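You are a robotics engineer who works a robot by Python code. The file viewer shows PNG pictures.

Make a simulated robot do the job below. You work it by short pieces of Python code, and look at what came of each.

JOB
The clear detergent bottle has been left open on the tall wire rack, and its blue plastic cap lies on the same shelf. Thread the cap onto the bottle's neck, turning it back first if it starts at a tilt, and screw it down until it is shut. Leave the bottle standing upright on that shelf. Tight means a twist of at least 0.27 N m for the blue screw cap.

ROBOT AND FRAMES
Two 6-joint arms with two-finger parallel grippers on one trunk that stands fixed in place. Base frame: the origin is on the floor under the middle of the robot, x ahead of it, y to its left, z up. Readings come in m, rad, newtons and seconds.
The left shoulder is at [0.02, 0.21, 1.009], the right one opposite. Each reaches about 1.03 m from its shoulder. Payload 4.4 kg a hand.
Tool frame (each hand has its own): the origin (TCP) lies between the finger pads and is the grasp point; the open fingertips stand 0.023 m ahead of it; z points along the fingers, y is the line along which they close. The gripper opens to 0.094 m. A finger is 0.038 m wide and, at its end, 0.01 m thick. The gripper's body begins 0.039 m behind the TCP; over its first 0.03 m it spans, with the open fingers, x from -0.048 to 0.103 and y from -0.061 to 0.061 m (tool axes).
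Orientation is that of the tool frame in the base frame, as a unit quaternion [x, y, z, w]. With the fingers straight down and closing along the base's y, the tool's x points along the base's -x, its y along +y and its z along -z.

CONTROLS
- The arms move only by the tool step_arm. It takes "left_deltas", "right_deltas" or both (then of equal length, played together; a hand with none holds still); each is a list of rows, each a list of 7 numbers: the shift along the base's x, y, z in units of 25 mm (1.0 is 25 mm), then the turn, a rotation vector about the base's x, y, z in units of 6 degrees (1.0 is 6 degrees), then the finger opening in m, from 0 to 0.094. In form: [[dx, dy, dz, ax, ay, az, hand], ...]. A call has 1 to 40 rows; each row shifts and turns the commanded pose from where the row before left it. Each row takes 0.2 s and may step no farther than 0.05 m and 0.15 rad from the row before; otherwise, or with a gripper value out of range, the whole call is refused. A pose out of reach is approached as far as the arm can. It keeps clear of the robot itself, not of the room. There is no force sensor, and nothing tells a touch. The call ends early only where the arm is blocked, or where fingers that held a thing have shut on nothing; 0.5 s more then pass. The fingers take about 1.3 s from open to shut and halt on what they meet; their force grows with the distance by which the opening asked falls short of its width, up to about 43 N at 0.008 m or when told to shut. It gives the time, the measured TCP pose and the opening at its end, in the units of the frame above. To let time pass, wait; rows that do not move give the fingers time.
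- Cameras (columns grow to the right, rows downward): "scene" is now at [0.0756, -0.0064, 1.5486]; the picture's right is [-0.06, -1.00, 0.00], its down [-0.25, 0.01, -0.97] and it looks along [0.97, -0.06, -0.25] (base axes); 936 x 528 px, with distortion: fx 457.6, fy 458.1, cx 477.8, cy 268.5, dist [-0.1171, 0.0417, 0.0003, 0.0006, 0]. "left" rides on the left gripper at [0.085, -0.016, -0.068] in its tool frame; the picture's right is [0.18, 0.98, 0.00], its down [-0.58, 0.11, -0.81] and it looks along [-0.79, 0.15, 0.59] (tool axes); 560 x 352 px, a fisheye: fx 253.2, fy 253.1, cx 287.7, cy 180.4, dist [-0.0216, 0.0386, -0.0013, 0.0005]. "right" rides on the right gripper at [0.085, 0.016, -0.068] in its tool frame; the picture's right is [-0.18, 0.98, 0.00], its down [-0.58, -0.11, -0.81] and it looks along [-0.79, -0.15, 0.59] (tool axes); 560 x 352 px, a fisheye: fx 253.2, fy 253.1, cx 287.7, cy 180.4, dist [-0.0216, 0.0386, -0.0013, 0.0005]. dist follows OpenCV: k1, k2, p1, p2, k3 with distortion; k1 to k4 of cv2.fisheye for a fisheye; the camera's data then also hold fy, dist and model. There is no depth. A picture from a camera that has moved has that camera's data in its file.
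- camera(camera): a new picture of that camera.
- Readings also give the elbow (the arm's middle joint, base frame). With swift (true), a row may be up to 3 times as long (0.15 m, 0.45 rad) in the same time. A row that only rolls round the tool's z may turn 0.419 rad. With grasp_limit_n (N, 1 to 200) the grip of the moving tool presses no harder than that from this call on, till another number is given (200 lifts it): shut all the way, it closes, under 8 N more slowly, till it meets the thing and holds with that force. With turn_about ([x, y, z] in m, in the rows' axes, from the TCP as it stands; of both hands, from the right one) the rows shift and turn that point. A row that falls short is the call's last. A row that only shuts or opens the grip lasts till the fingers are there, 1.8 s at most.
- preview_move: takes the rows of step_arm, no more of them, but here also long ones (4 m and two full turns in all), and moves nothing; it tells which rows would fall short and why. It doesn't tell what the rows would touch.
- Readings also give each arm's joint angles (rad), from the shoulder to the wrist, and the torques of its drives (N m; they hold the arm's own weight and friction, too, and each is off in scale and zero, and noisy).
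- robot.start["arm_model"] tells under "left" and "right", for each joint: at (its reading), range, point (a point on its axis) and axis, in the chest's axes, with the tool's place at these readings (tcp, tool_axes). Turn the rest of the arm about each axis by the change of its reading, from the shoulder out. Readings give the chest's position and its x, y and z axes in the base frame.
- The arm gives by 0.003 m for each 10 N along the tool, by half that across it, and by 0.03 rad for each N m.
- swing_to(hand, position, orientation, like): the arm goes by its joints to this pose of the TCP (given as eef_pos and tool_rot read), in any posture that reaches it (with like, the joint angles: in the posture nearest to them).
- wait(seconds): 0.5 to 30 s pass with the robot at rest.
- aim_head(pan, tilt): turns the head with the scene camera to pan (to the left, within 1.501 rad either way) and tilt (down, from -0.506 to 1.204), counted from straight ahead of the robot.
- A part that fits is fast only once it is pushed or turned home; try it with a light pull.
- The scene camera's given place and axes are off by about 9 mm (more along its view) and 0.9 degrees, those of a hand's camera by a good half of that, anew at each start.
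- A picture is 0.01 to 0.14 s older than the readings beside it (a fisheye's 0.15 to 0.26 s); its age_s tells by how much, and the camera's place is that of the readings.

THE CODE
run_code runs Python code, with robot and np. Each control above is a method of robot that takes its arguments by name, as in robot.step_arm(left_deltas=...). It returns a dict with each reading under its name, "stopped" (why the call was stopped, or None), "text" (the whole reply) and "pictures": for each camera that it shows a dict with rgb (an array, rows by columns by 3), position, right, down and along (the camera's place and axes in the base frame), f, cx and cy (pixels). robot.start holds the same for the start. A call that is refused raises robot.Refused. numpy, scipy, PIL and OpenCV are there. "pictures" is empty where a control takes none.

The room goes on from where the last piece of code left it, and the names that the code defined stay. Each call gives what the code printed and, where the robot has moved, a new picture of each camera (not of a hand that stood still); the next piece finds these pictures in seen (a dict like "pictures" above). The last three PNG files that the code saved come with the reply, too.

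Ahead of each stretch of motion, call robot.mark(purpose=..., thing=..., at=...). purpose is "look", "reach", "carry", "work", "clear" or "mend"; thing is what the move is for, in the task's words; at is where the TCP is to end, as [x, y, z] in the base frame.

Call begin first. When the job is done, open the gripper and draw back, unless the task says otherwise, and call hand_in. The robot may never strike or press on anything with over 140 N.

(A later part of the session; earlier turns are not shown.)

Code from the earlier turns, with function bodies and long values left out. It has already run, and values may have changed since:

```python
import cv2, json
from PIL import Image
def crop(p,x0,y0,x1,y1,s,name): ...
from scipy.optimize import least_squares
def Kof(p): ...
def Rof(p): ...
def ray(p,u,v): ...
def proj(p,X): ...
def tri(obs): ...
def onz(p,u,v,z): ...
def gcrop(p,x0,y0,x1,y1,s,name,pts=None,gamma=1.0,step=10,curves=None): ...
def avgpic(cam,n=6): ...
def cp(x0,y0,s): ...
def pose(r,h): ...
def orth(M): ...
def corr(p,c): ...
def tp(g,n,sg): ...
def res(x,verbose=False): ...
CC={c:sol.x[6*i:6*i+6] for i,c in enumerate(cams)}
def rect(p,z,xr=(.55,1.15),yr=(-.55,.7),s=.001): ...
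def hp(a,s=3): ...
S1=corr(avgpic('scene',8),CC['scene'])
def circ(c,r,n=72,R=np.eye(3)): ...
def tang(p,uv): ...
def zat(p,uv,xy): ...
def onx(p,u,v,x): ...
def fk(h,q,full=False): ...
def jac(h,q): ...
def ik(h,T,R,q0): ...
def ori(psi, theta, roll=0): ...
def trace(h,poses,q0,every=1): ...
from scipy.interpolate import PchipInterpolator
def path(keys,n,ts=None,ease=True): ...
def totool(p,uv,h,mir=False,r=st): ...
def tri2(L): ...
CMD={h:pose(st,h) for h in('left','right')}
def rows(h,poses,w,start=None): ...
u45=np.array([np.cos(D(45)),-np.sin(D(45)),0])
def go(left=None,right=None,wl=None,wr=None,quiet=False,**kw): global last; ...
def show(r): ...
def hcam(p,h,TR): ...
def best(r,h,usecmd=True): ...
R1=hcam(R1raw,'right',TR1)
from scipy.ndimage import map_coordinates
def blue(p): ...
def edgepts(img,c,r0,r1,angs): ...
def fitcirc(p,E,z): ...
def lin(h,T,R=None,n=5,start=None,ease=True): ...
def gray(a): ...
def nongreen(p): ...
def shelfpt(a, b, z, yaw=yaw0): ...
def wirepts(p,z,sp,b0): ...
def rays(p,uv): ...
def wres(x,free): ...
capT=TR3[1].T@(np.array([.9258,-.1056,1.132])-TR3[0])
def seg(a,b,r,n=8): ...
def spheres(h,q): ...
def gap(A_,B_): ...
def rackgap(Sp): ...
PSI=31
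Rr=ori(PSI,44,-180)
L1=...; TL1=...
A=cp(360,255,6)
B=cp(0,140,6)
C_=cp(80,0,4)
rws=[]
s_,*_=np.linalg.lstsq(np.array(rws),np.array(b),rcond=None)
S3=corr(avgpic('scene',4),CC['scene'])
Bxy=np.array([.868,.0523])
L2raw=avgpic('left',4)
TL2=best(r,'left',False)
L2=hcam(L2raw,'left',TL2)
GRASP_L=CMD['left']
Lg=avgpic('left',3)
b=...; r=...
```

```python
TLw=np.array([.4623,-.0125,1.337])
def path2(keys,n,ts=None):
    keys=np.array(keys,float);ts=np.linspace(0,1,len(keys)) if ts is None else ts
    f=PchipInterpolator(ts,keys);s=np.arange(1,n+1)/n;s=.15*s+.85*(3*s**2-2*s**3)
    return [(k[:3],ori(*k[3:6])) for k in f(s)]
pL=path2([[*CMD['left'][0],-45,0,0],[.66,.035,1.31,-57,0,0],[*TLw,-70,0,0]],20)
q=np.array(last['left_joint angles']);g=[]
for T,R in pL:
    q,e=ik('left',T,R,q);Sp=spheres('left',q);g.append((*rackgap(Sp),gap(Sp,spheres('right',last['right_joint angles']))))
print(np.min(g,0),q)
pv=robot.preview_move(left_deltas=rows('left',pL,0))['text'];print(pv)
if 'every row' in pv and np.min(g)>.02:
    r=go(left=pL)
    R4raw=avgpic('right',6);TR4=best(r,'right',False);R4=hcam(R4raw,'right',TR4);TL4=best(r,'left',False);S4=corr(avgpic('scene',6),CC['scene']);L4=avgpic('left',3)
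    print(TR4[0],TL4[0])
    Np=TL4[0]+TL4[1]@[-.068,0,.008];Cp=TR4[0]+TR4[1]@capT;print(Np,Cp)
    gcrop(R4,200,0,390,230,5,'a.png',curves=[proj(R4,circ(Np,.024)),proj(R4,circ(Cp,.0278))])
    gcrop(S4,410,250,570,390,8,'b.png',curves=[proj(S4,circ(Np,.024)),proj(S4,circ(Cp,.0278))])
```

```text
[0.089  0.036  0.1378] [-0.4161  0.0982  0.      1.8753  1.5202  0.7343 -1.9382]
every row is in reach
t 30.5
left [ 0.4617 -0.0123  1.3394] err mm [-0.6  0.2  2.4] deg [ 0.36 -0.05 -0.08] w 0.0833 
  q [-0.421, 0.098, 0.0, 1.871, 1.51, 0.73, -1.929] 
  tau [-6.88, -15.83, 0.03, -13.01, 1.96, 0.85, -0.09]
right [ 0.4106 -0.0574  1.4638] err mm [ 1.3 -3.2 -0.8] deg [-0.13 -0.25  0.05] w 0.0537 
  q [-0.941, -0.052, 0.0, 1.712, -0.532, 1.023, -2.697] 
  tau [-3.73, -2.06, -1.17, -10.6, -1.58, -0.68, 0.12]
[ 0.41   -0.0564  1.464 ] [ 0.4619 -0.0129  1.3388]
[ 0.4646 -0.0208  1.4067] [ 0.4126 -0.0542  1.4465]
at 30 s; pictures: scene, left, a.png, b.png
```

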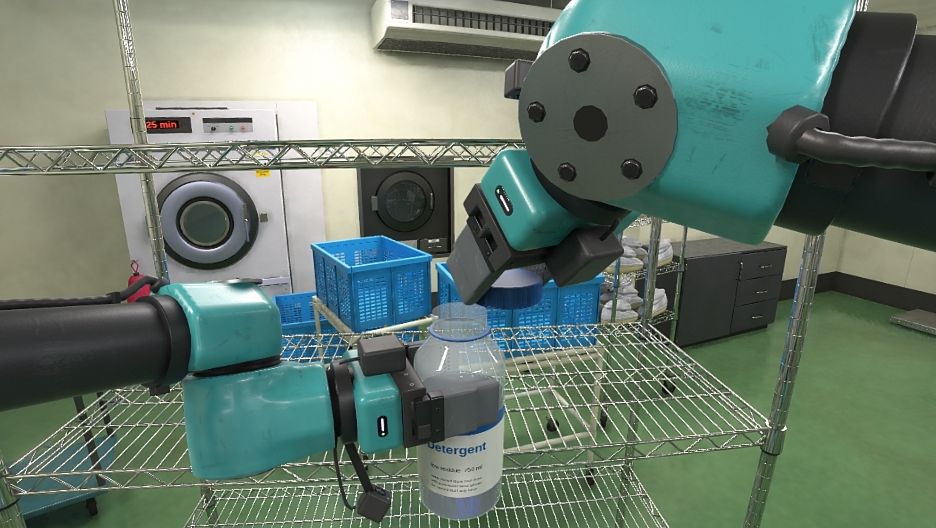

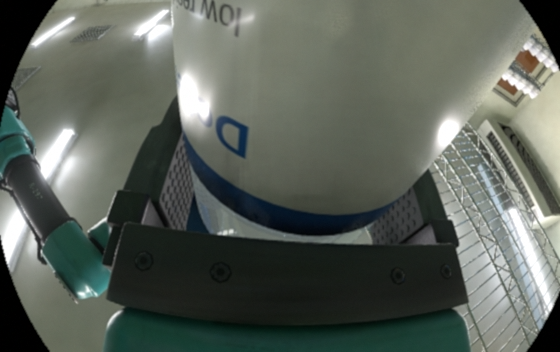

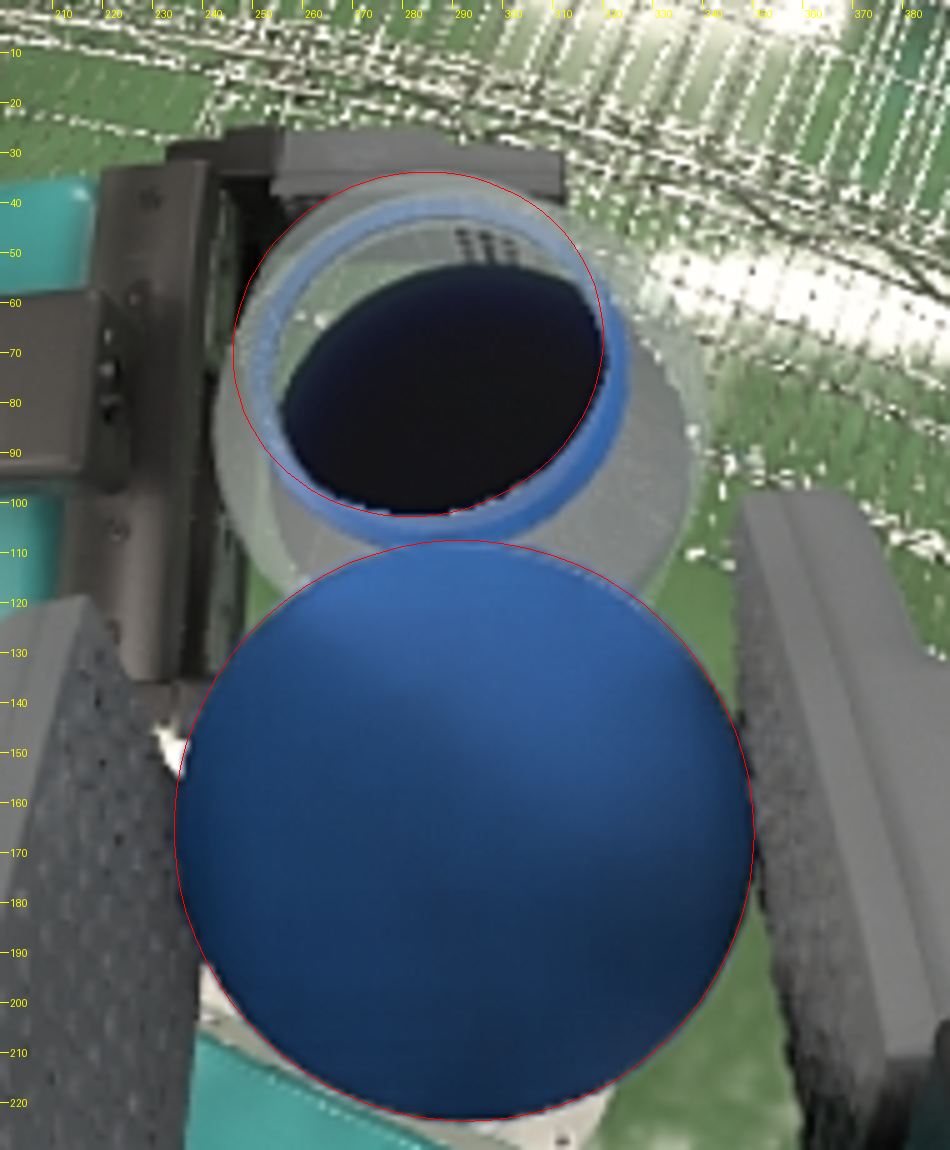

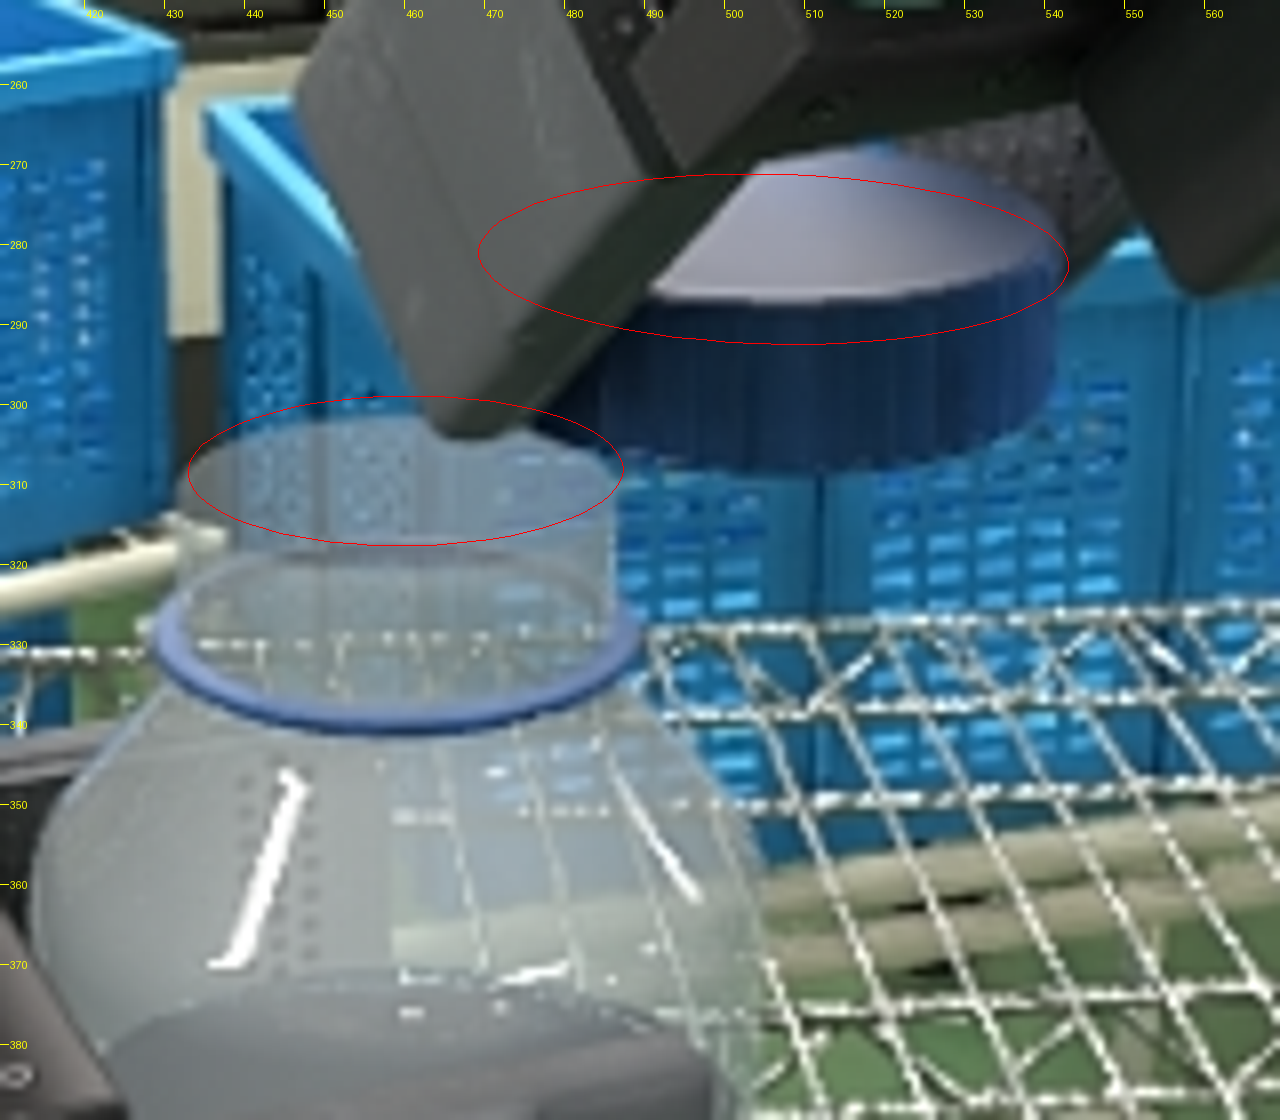

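```python
gcrop(R4,170,10,350,150,9,'a.png',gamma=.7)
gcrop(S4,395,290,525,528,5,'b.png',curves=[proj(S4,circ([Np[0],Np[1]+.001,Np[2]-.0024-dz],.0415)) for dz in(.044,.087,.167,.195)])
a=gray(Lg['rgb']);b=gray(L4['rgb']);Image.fromarray(np.stack([a,b,b],2).astype(np.uint8)).resize((1120,704)).save('c.png')
```

```text
at 30 s; pictures: a.png, b.png, c.png
```

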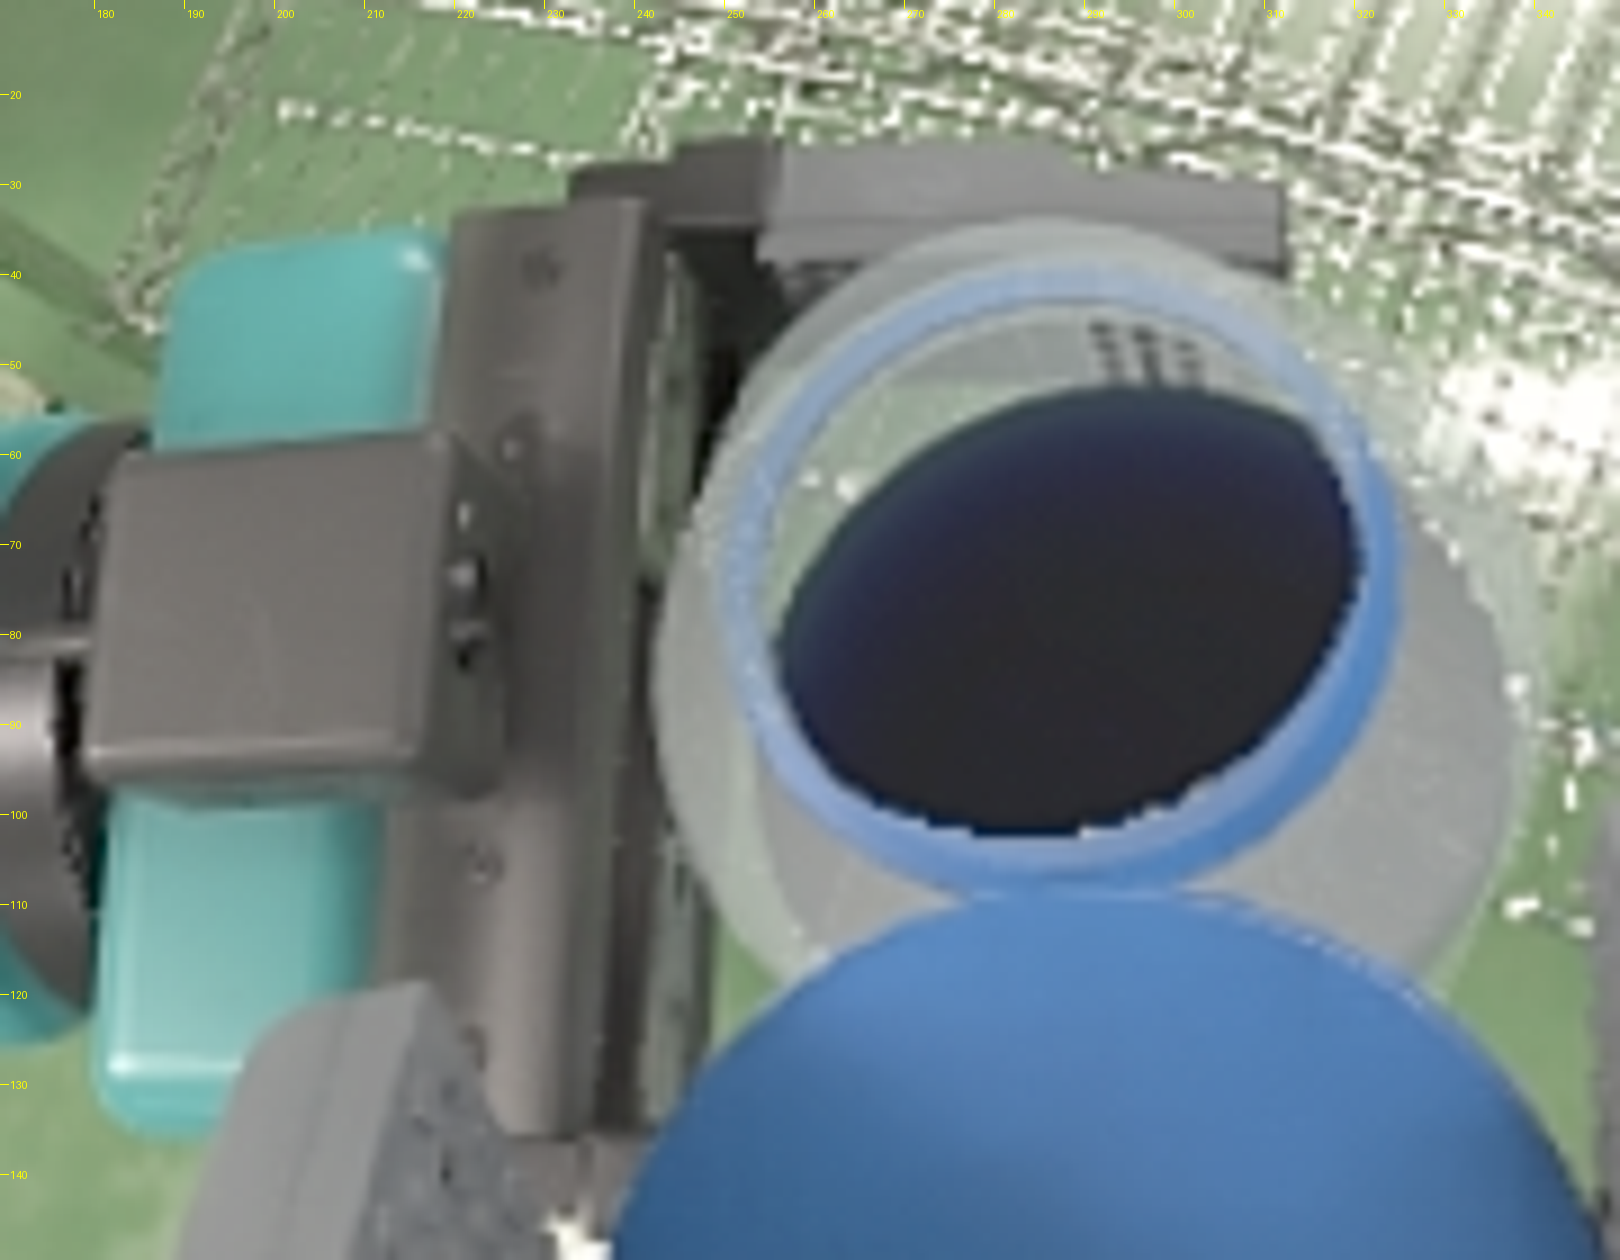

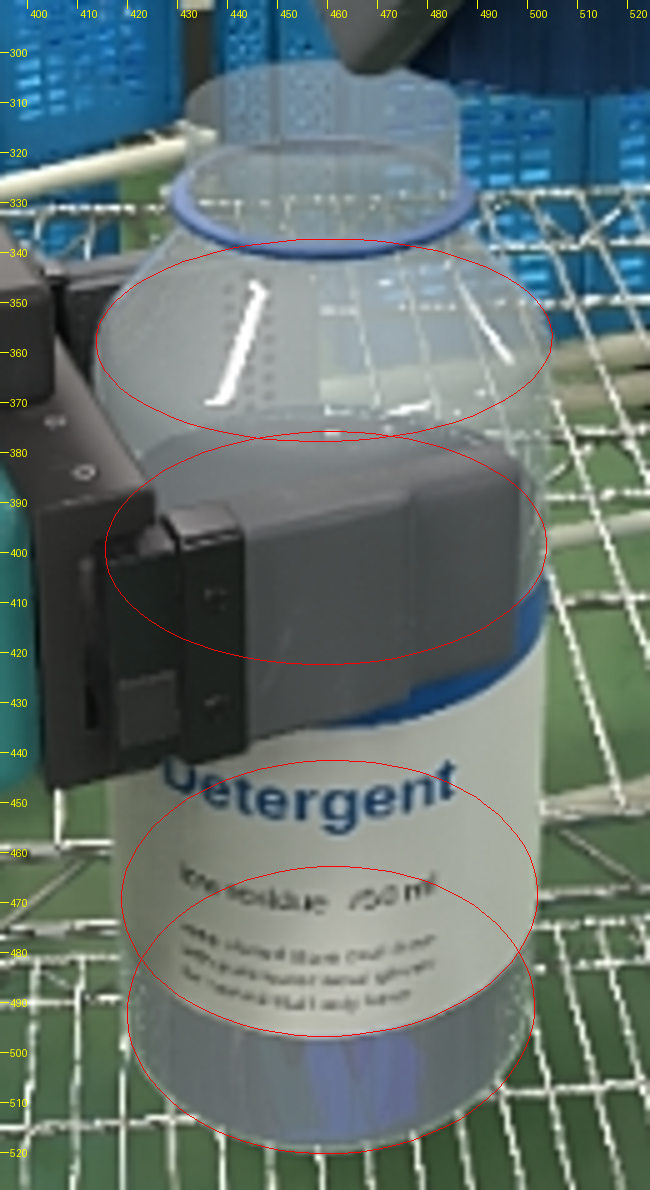

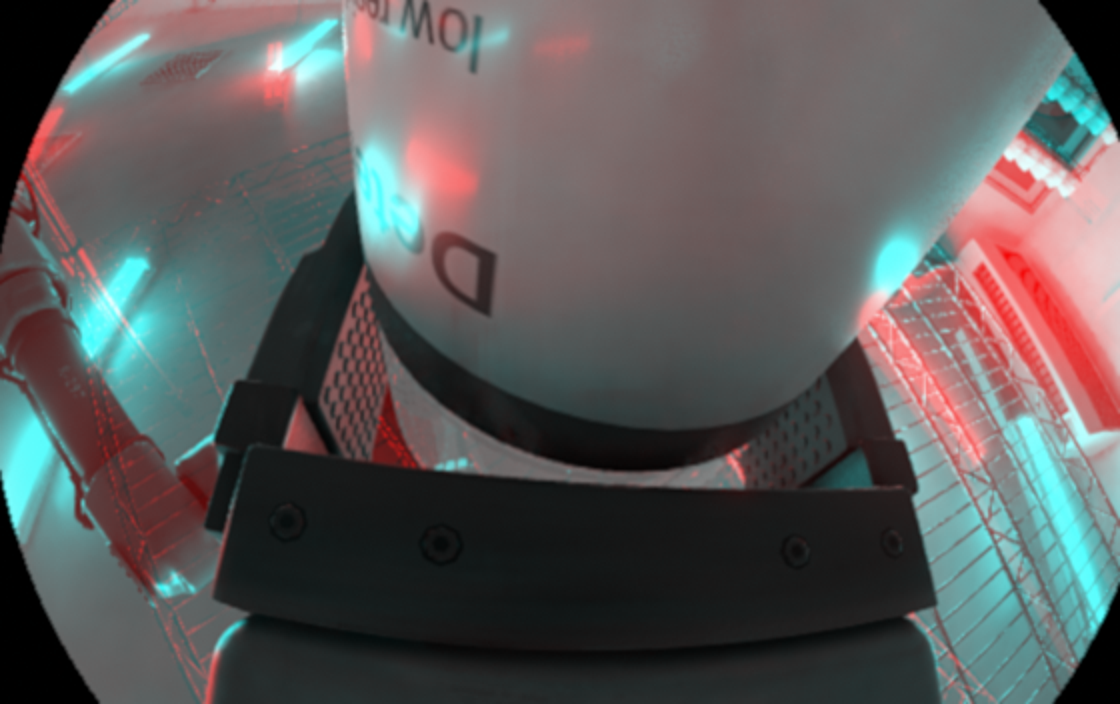

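```python
def d2curve(p,c,r,uv,R=np.eye(3)):
    cv=proj(p,circ(c,r,720,R));uv=np.array(uv,float);i=np.linalg.norm(cv[None,:-1]-uv[:,None],axis=2).argmin(1)
    t=cv[i+1]-cv[i-1];t/=np.linalg.norm(t,axis=1)[:,None];e=uv-cv[i];return e[:,0]*t[:,1]-e[:,1]*t[:,0]
def snap(p,img,c,r,angs,rad=2.5,sign=0):
    a=np.radians(angs);f=lambda a:proj(p,np.array(c)+np.c_[r*np.cos(a),r*np.sin(a),0*a]);u=f(a);t=f(a+.01)-u;t/=np.linalg.norm(t,axis=1)[:,None];n=np.c_[t[:,1],-t[:,0]]
    n*=np.sign(((u-proj(p,c))*n).sum(1))[:,None];s=np.arange(-rad-1,rad+1.01,.05);out=[]
    for ui,ni,ti in zip(u,n,t):
        v=np.mean([map_coordinates(img,[ui[1]+s*ni[1]+k*ti[1],ui[0]+s*ni[0]+k*ti[0]],order=1) for k in(-1,0,1)],0)
        g=np.convolve(np.gradient(v),np.hanning(41),'valid');g=np.abs(g) if sign==0 else g*sign;out.append(ui+ni*s[20+g.argmax()])
    return np.array(out)
A=cp(170,10,9);B=cp(410,250,8)
ringR=snap(R4,blue(R4),[.4646,-.0205,1.3865],.0265,np.r_[-140:180:10],sign=-1)
neckR=[A(*x) for x in[(1040,217),(930,237),(850,277),(780,335),(720,420),(690,500),(1150,229),(1230,265),(1290,307)]]
ringS=[B(*x) for x in[(153,645),(175,680),(240,713),(320,732),(400,737),(480,730),(560,708),(620,672),(641,638)]]
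neckS=[B(*x) for x in[(177,492),(616,488),(400,415),(300,425),(230,447),(560,440),(600,463)]]
capR=snap(R4,blue(R4),Cp,.0278,np.r_[-30:100:8,160:260:8],sign=-1)
capSb=[B(*x) for x in[(650,459),(700,468),(790,474),(900,464),(1000,432),(1045,402),(1057,375)]]
capSt=[B(*x) for x in[(660,290),(720,299),(790,302),(880,297),(960,283),(1030,255),(1058,228),(1020,188),(960,163),(900,149)]]
def rr4(x):
    c=x[:3];cc=x[3:6];rr_,rn,hn,rc,hc=x[6:11];S=dict(S4);S['position']=S4['position']+x[11:14]
    return np.r_[d2curve(R4,c-[0,0,hn],rr_,ringR),d2curve(R4,c,rn,neckR),d2curve(S,c-[0,0,hn+.0008],rr_,ringS),d2curve(S,c,rn,neckS),d2curve(R4,cc,rc,capR),d2curve(S,cc,rc,capSt),d2curve(S,cc-[0,0,hc],rc,capSb),x[11:14]/.01]
s4=least_squares(rr4,np.r_[Np-[0,0,.002],Cp+[0,0,.003],.0265,.024,.018,.027,.0155,0,0,0],x_scale=.001,diff_step=None,loss='soft_l1',f_scale=.3);print(s4.x,np.std(s4.fun))
x=s4.x;S=dict(S4);S['position']=S4['position']+x[11:14]
gcrop(R4,220,20,370,230,5,'a.png',pts=np.r_[ringR,capR],curves=[proj(R4,circ(x[:3],x[7])),proj(R4,circ(x[:3]-[0,0,x[8]],x[6]))])
gcrop(S4,410,250,570,350,9,'b.png',curves=[proj(S,circ(x[:3],x[7])),proj(S,circ(x[:3]-[0,0,x[8]+.0008],x[6])),proj(S,circ(x[3:6],x[9])),proj(S,circ(x[3:6]-[0,0,x[10]],x[9]))])
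```

```text
[ 0.4659 -0.0204  1.403   0.4131 -0.0545  1.4497  0.0274  0.0248  0.0163  0.027   0.0159 -0.0001 -0.0006 -0.0004] 0.47150864347192467
at 30 s; pictures: a.png, b.png
```

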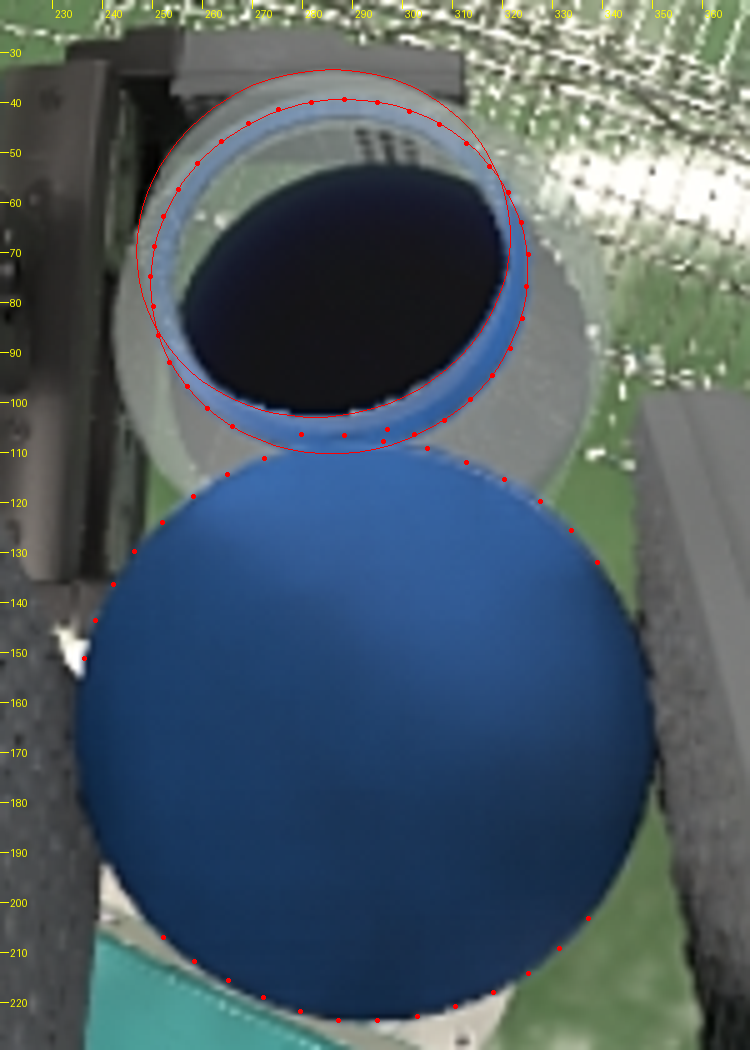

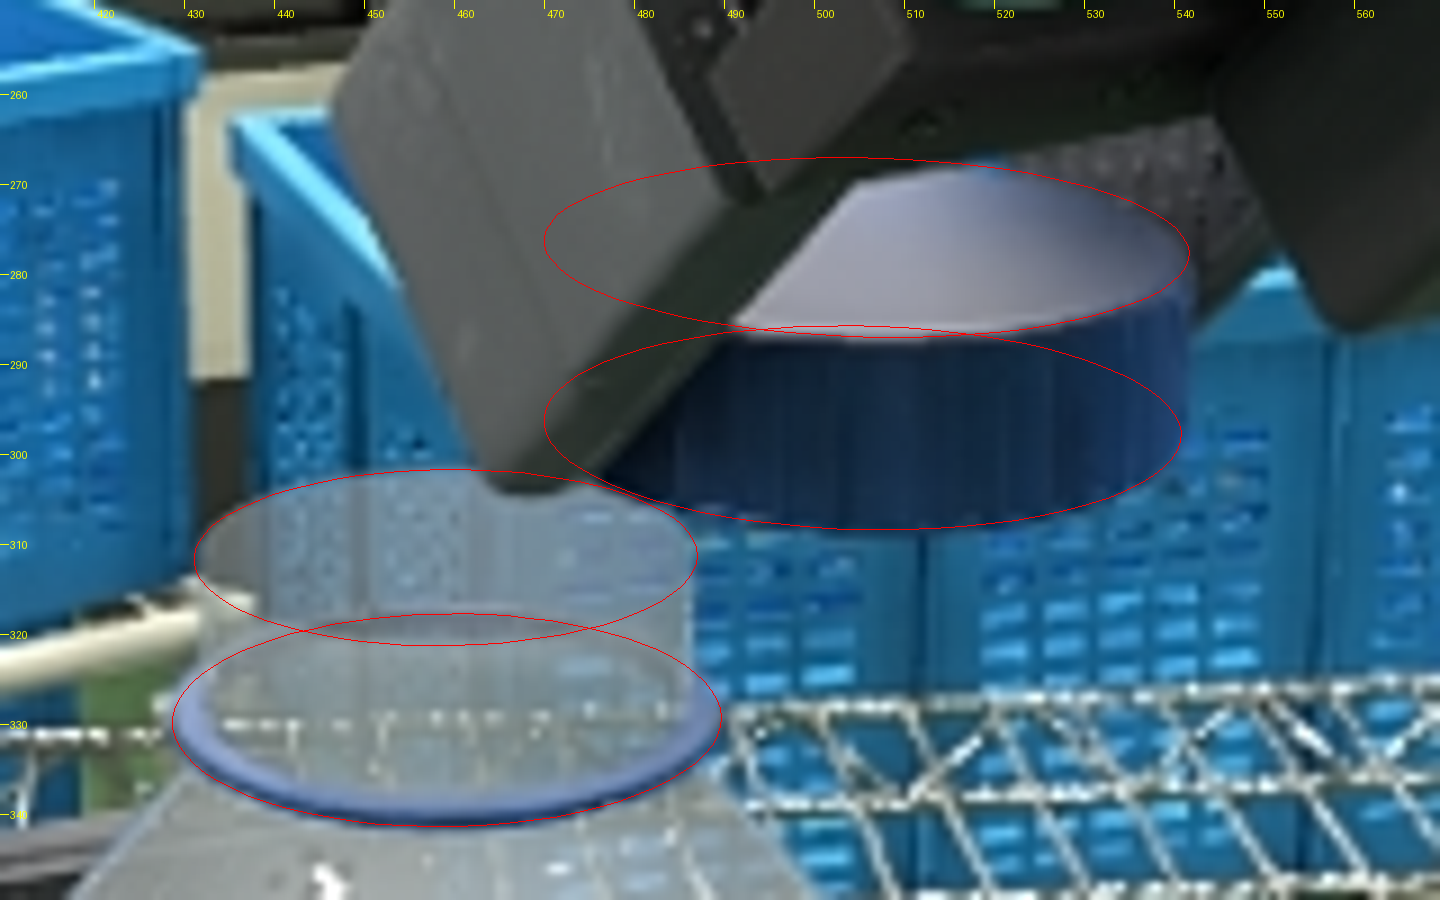

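```python
NK=x[:3].copy();SOFF=x[11:14].copy();capT=TR4[1].T@(x[3:6]-TR4[0]);print(capT)
def scam(n=6):
    p=corr(avgpic('scene',n),CC['scene']);p['position']=p['position']+SOFF;return p
Th=NK+[0,0,.0188]-Rr@capT;T0=CMD['right'][0];print(Th)
robot.mark(purpose='carry',thing='blue plastic cap',at=[float(v) for v in Th-[0,0,.012]])
mid=T0+(Th-T0)*[.7,.7,.5]
r=go(right=path2([[*T0,PSI,44,-180],[*mid,PSI,44,-180],[*Th,PSI,44,-180]],9))
def look():
    TR=best(last,'right',False);return TR,hcam(avgpic('right',6),'right',TR),scam()
TR5,R5,S5=look();Cp=TR5[0]+TR5[1]@capT;print(Cp,Cp-NK)
gcrop(R5,130,70,410,260,6,'a.png',gamma=.7)
gcrop(S5,410,260,530,360,12,'b.png',curves=[proj(S5,circ(NK,.0245)),proj(S5,circ(Cp,.027)),proj(S5,circ(Cp-[0,0,.0159],.027))],gamma=.8)
```

```text
[-0.0078 -0.0001  0.0125]
[ 0.4629 -0.0224  1.4361]
t 32.6
left [ 0.462  -0.0123  1.3394] err mm [-0.3  0.2  2.4] deg [ 0.31 -0.12 -0.26] w 0.0833 
  q [-0.421, 0.098, 0.0, 1.871, 1.51, 0.73, -1.927] 
  tau [-6.63, -16.51, 0.02, -13.23, 1.9, 0.91, -0.09]
right [ 0.4639 -0.0224  1.4366] err mm [ 1.  -0.   0.5] deg [-0.13 -0.25  0.05] w 0.0537 
  q [-0.873, 0.059, 0.0, 1.686, -0.531, 0.915, -2.714] 
  tau [-4.6, -6.44, -0.79, -10.22, -1.62, -0.75, 0.13]
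[ 0.4665 -0.0204  1.4226] [0.0006 0.     0.0196]
at 33 s; pictures: scene, right, left, a.png, b.png
```

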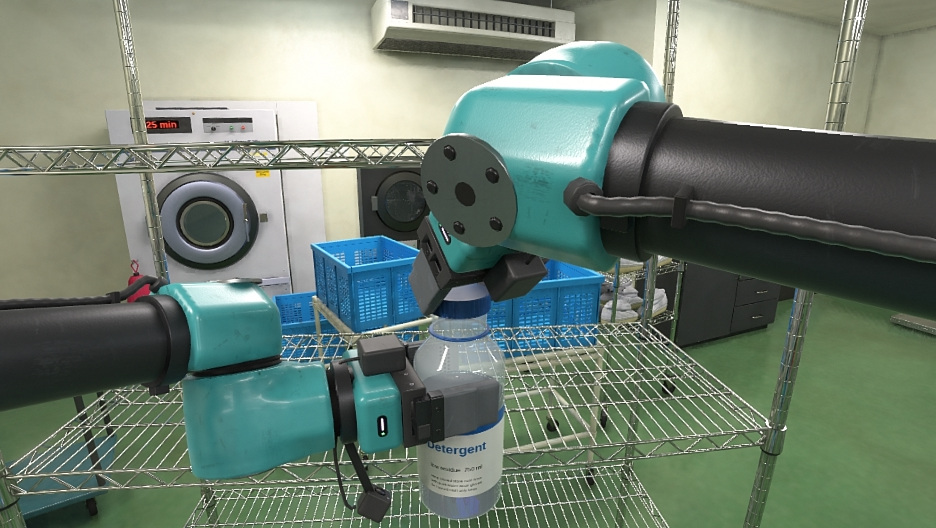

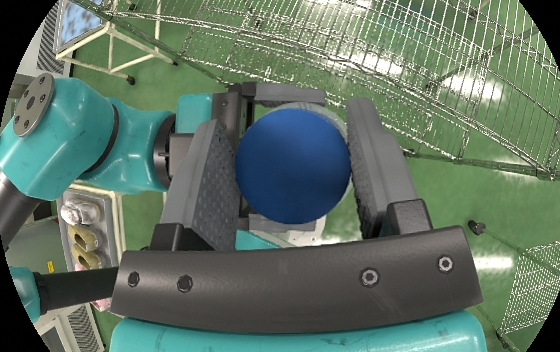

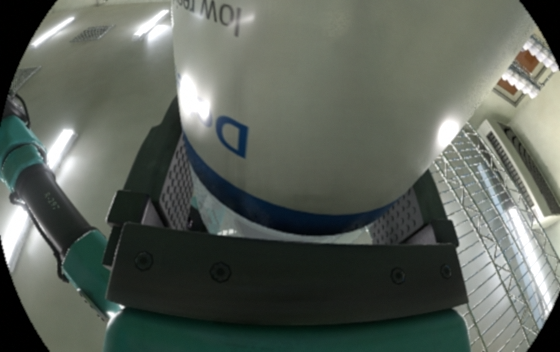

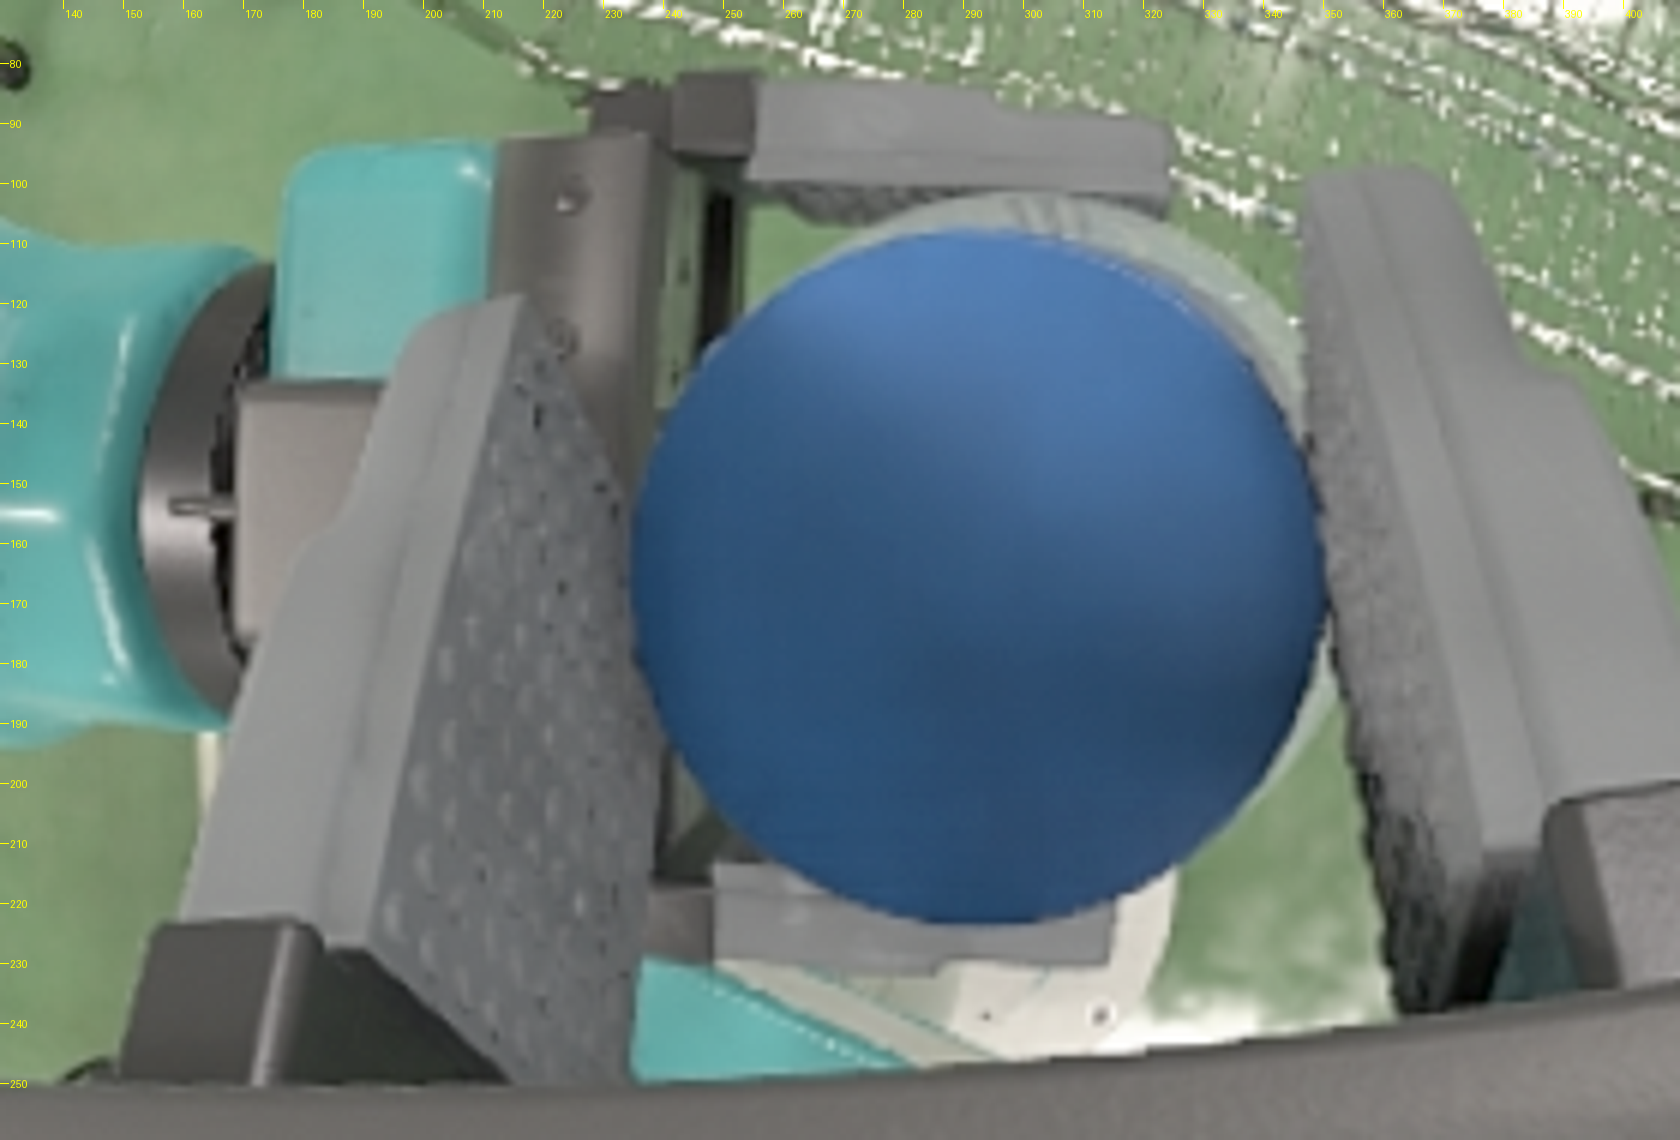

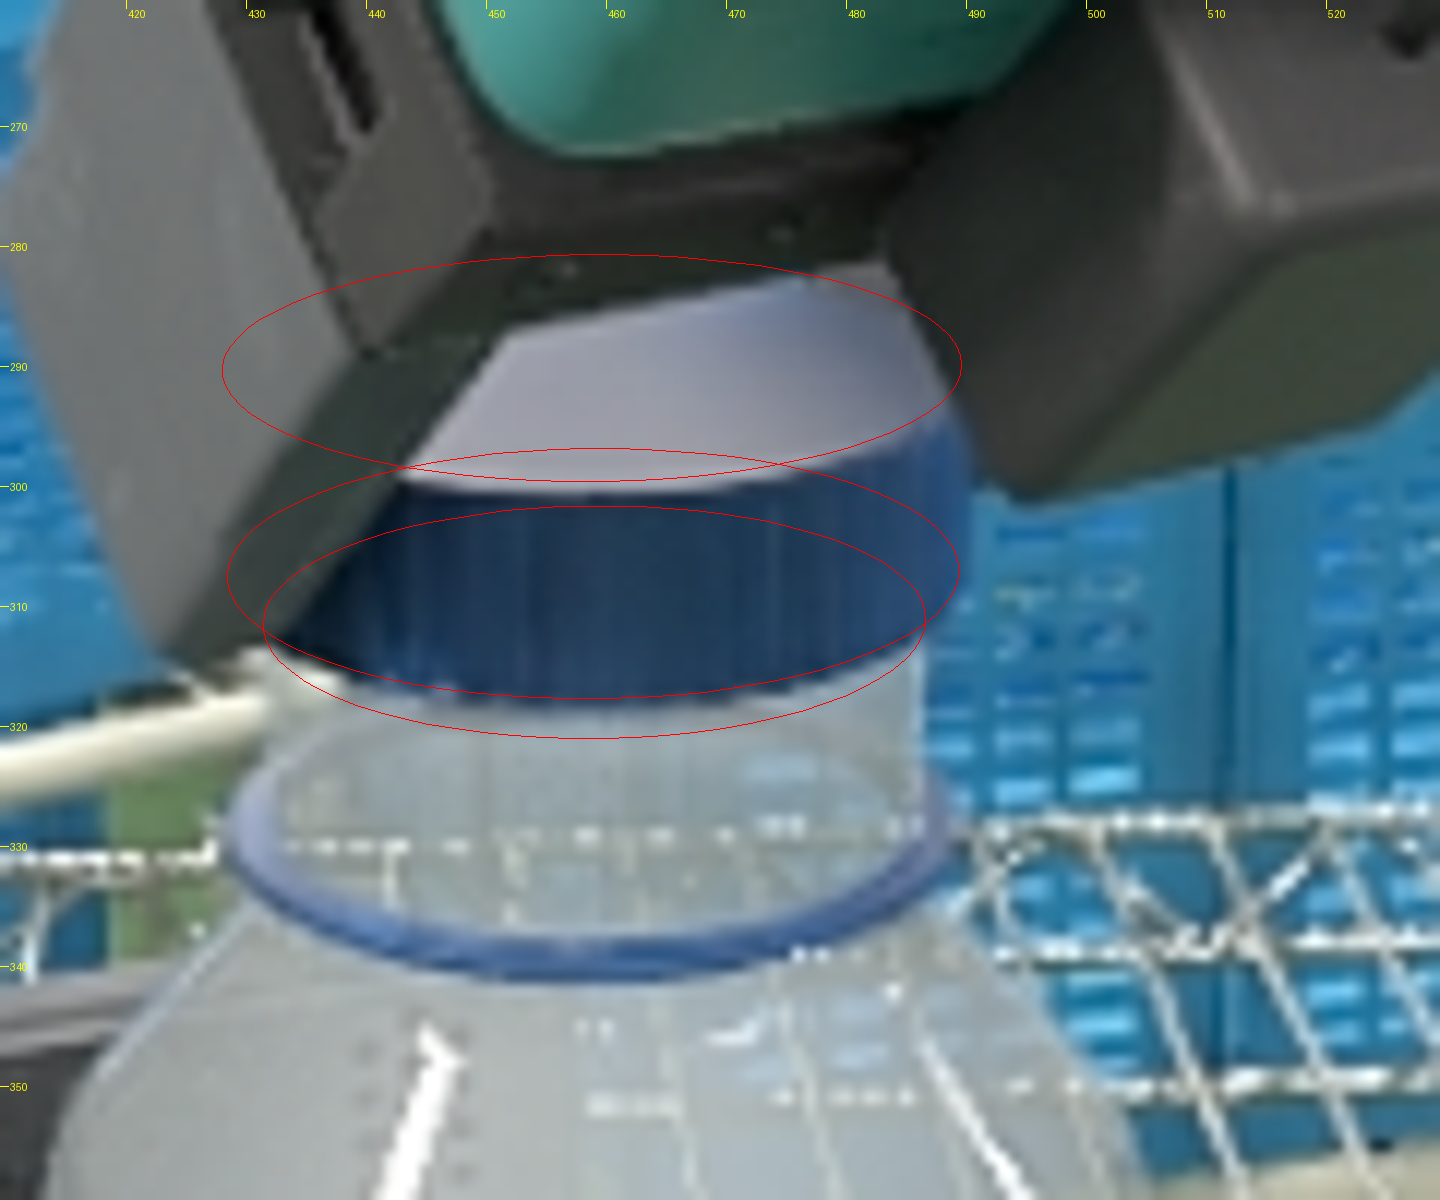

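```python
A=cp(170,10,9);B=cp(130,70,6);zL=TL4[0][2]-.002
for nm,a,b,h in[('tipi',(1287,262),(1170,195),.0186),('pbi',(757,262),(746,180),.0186),('tipo',(1284,170),(1170,125),.0186),('rail',(645,198),(648,133),.026),('s1',(540,268),(568,200),.026),('s2',(516,443),(563,340),.026)]:
    p4=onz(R4,*A(*a),zL+h);p5=onz(R5,*B(*b),zL+h);print(nm,p4,((p5-p4)*1e3).round(1),tri([(R4,*A(*a)),(R5,*B(*b))])[0][2]-h)
for a,b in[((746,180),(714,864)),((1170,125),(1110,964)),((757,80),(714,962))]:
    pa,pb=onz(R5,*B(*a),zL+.0186),onz(R5,*B(*b),zL+.0186);print((pa+pb)/2,np.linalg.norm(pa-pb),TL4[1].T@((pa+pb)/2-NK))
sh=[B(*x) for x in[(860,230),(940,197),(1020,189),(1100,197),(1180,226),(1240,270),(1290,330),(1338,705),(1310,750),(1275,790),(705,350)]]
print(fitcirc(R5,np.array(sh),NK[2]-.046))
sh4=[A(*x) for x in[(650,660),(660,760),(700,880),(760,960),(672,545),(1545,680),(1530,790),(1490,890),(1445,960)]]
print(fitcirc(R4,np.array(sh4),NK[2]-.046))
```

```text
tipi [ 0.5112 -0.0206  1.3554] [-0.3  1.5  0. ] 1.3348776669539204
pbi [0.4934 0.0282 1.3554] [-0.5  1.2  0. ] 1.336971818371377
tipo [ 0.5206 -0.0165  1.3554] [-1.7  0.7  0. ] 1.340536094938718
rail [0.4942 0.0389 1.3628] [-0.8  2.1  0. ] 1.3373120421377425
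s1 [0.4841 0.046  1.3628] [-1.8  1.4  0. ] 1.3415758376074949
s2 [0.4663 0.0399 1.3628] [-0.   0.9  0. ] 1.3359105277449885
[0.4524 0.0145 1.3554] 0.08636105819997568 [ 0.0478 -0.001  -0.0372]
[ 0.4703 -0.0336  1.3554] 0.10342524803710682 [ 0.0476 -0.0004  0.0141]
[0.4523 0.0141 1.3554] 0.11267314078882254 [ 0.0478 -0.0012 -0.0369]
(array([ 0.4635, -0.0184,  0.0437]), np.float64(0.00046893076315463123))
(array([ 0.4665, -0.0198,  0.0423]), np.float64(0.00042562547755293573))
at 33 s; pictures: none, as the robot has not moved
```

```python
def reg(pa,pb,z,xr,yr,s=.0002):
    a=gray(rect(pa,z,xr,yr,s)).astype(np.float32);m=.005
    b=gray(rect(pb,z,(xr[0]-m,xr[1]+m),(yr[0]-m,yr[1]+m),s)).astype(np.float32)
    c=cv2.matchTemplate(np.minimum(b,130),np.minimum(a,130),cv2.TM_CCOEFF_NORMED);i,j=np.unravel_index(c.argmax(),c.shape)
    return np.array([m-i*s,m-j*s]),c.max()
NK5=NK+[-.0008,.0012,0]
def offs(TR,Rn):
    d,c=reg(R5,Rn,zL+.021,(.482,.506),(.005,.065));Cp=TR[0]+TR[1]@capT
    print('cap - neck mm',((Cp-NK5-[*d,0])*1e3).round(1),'reg',d,c);return Cp
r=go(right=lin('right',CMD['right'][0]+[-.0013,.0011,-.002],n=2))
TR6,R6,S6=look();Cp=offs(TR6,R6)
gcrop(S6,410,260,530,360,12,'b.png',curves=[proj(S6,circ([*NK[:2],Cp[2]],.027)),proj(S6,circ([*NK[:2],Cp[2]-.0159],.027))],gamma=.8)
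```

```text
t 33.3
left [ 0.462  -0.0123  1.3394] err mm [-0.3  0.2  2.4] deg [ 0.36 -0.05 -0.3 ] w 0.0833 
  q [-0.421, 0.098, 0.0, 1.871, 1.51, 0.73, -1.927] 
  tau [-6.69, -16.56, -0.06, -13.3, 1.96, 0.94, -0.12]
right [ 0.4617 -0.0221  1.4344] err mm [ 0.1 -0.8  0.3] deg [-0.13 -0.25  0.05] w 0.0537 
  q [-0.874, 0.054, 0.0, 1.698, -0.534, 0.909, -2.707] 
  tau [-4.44, -6.09, -1.4, -10.63, -1.51, -0.64, 0.06]
cap - neck mm [ 0.6 -0.6 17.3] reg [-0.0012 -0.0006] 0.9379931
at 33 s; pictures: scene, b.png
```

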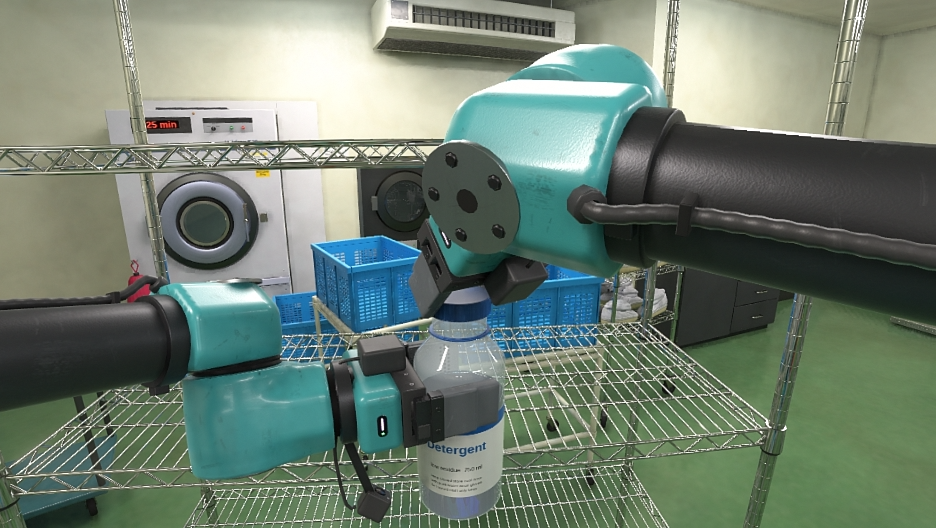

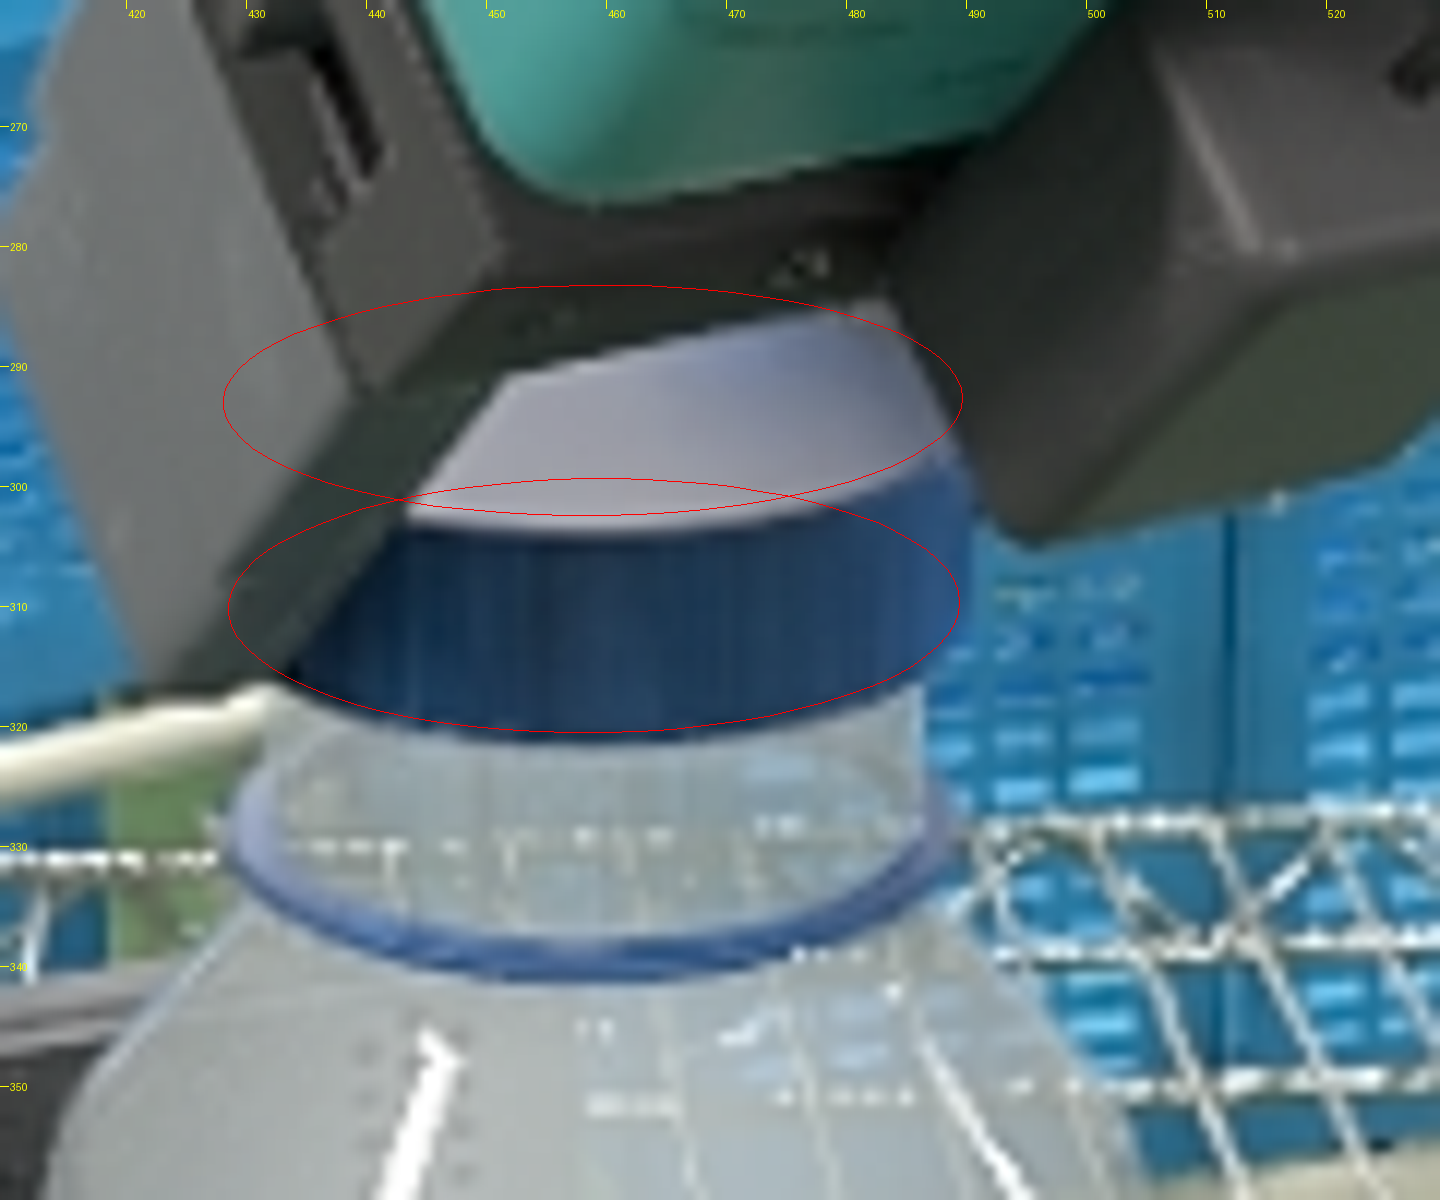

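```python
T0=CMD['right'][0]
r=go(right=[(T0+d,Rr) for d in np.array([[-.0005,.0009,-.0005],[-.0005,.001,-.002],[-.0005,.001,-.004],[-.0005,.001,-.006]])])
def capfit(Rn,TR):
    Cp=TR[0]+TR[1]@capT;E=snap(Rn,blue(Rn),Cp,.027,np.r_[-30:100:8,160:260:8],rad=5,sign=-1);c,sd=fitcirc(Rn,E,Cp[2]);print('cap in hand: dxy',((c[:2]-Cp[:2])*1e3).round(2),'r',c[2]*1e3,sd)
capfit(R6,TR6)
TR7,R7,S7=look();Cp=offs(TR7,R7);capfit(R7,TR7)
gcrop(S7,410,260,530,360,12,'b.png',curves=[proj(S7,circ([*NK[:2],Cp[2]],.027)),proj(S7,circ([*NK[:2],Cp[2]-.0159],.027))],gamma=.8)
```

```text
t 34.4
left [ 0.4621 -0.0122  1.3395] err mm [-0.2  0.3  2.5] deg [ 0.29 -0.01 -0.01] w 0.0833 
  q [-0.421, 0.098, 0.0, 1.871, 1.51, 0.73, -1.927] 
  tau [-6.67, -15.99, -0.07, -13.3, 1.97, 1.16, -0.15]
right [ 0.4623 -0.0217  1.4268] err mm [ 1.2 -1.4 -1.3] deg [-0.17 -0.1   0.04] w 0.0537 
  q [-0.871, 0.054, 0.0, 1.716, -0.541, 0.894, -2.698] 
  tau [-4.4, -5.43, -0.72, -10.57, -1.46, -0.59, 0.01]
cap in hand: dxy [-0.09  0.03] r 27.010880552990294 0.00010754240385046394
cap - neck mm [-0.1  1.2 10.3] reg [ 0.0002 -0.0016] 0.9228267
cap in hand: dxy [-0.1   0.01] r 27.023676200784223 9.613551177420847e-05
at 34 s; pictures: scene, right, left, b.png
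```

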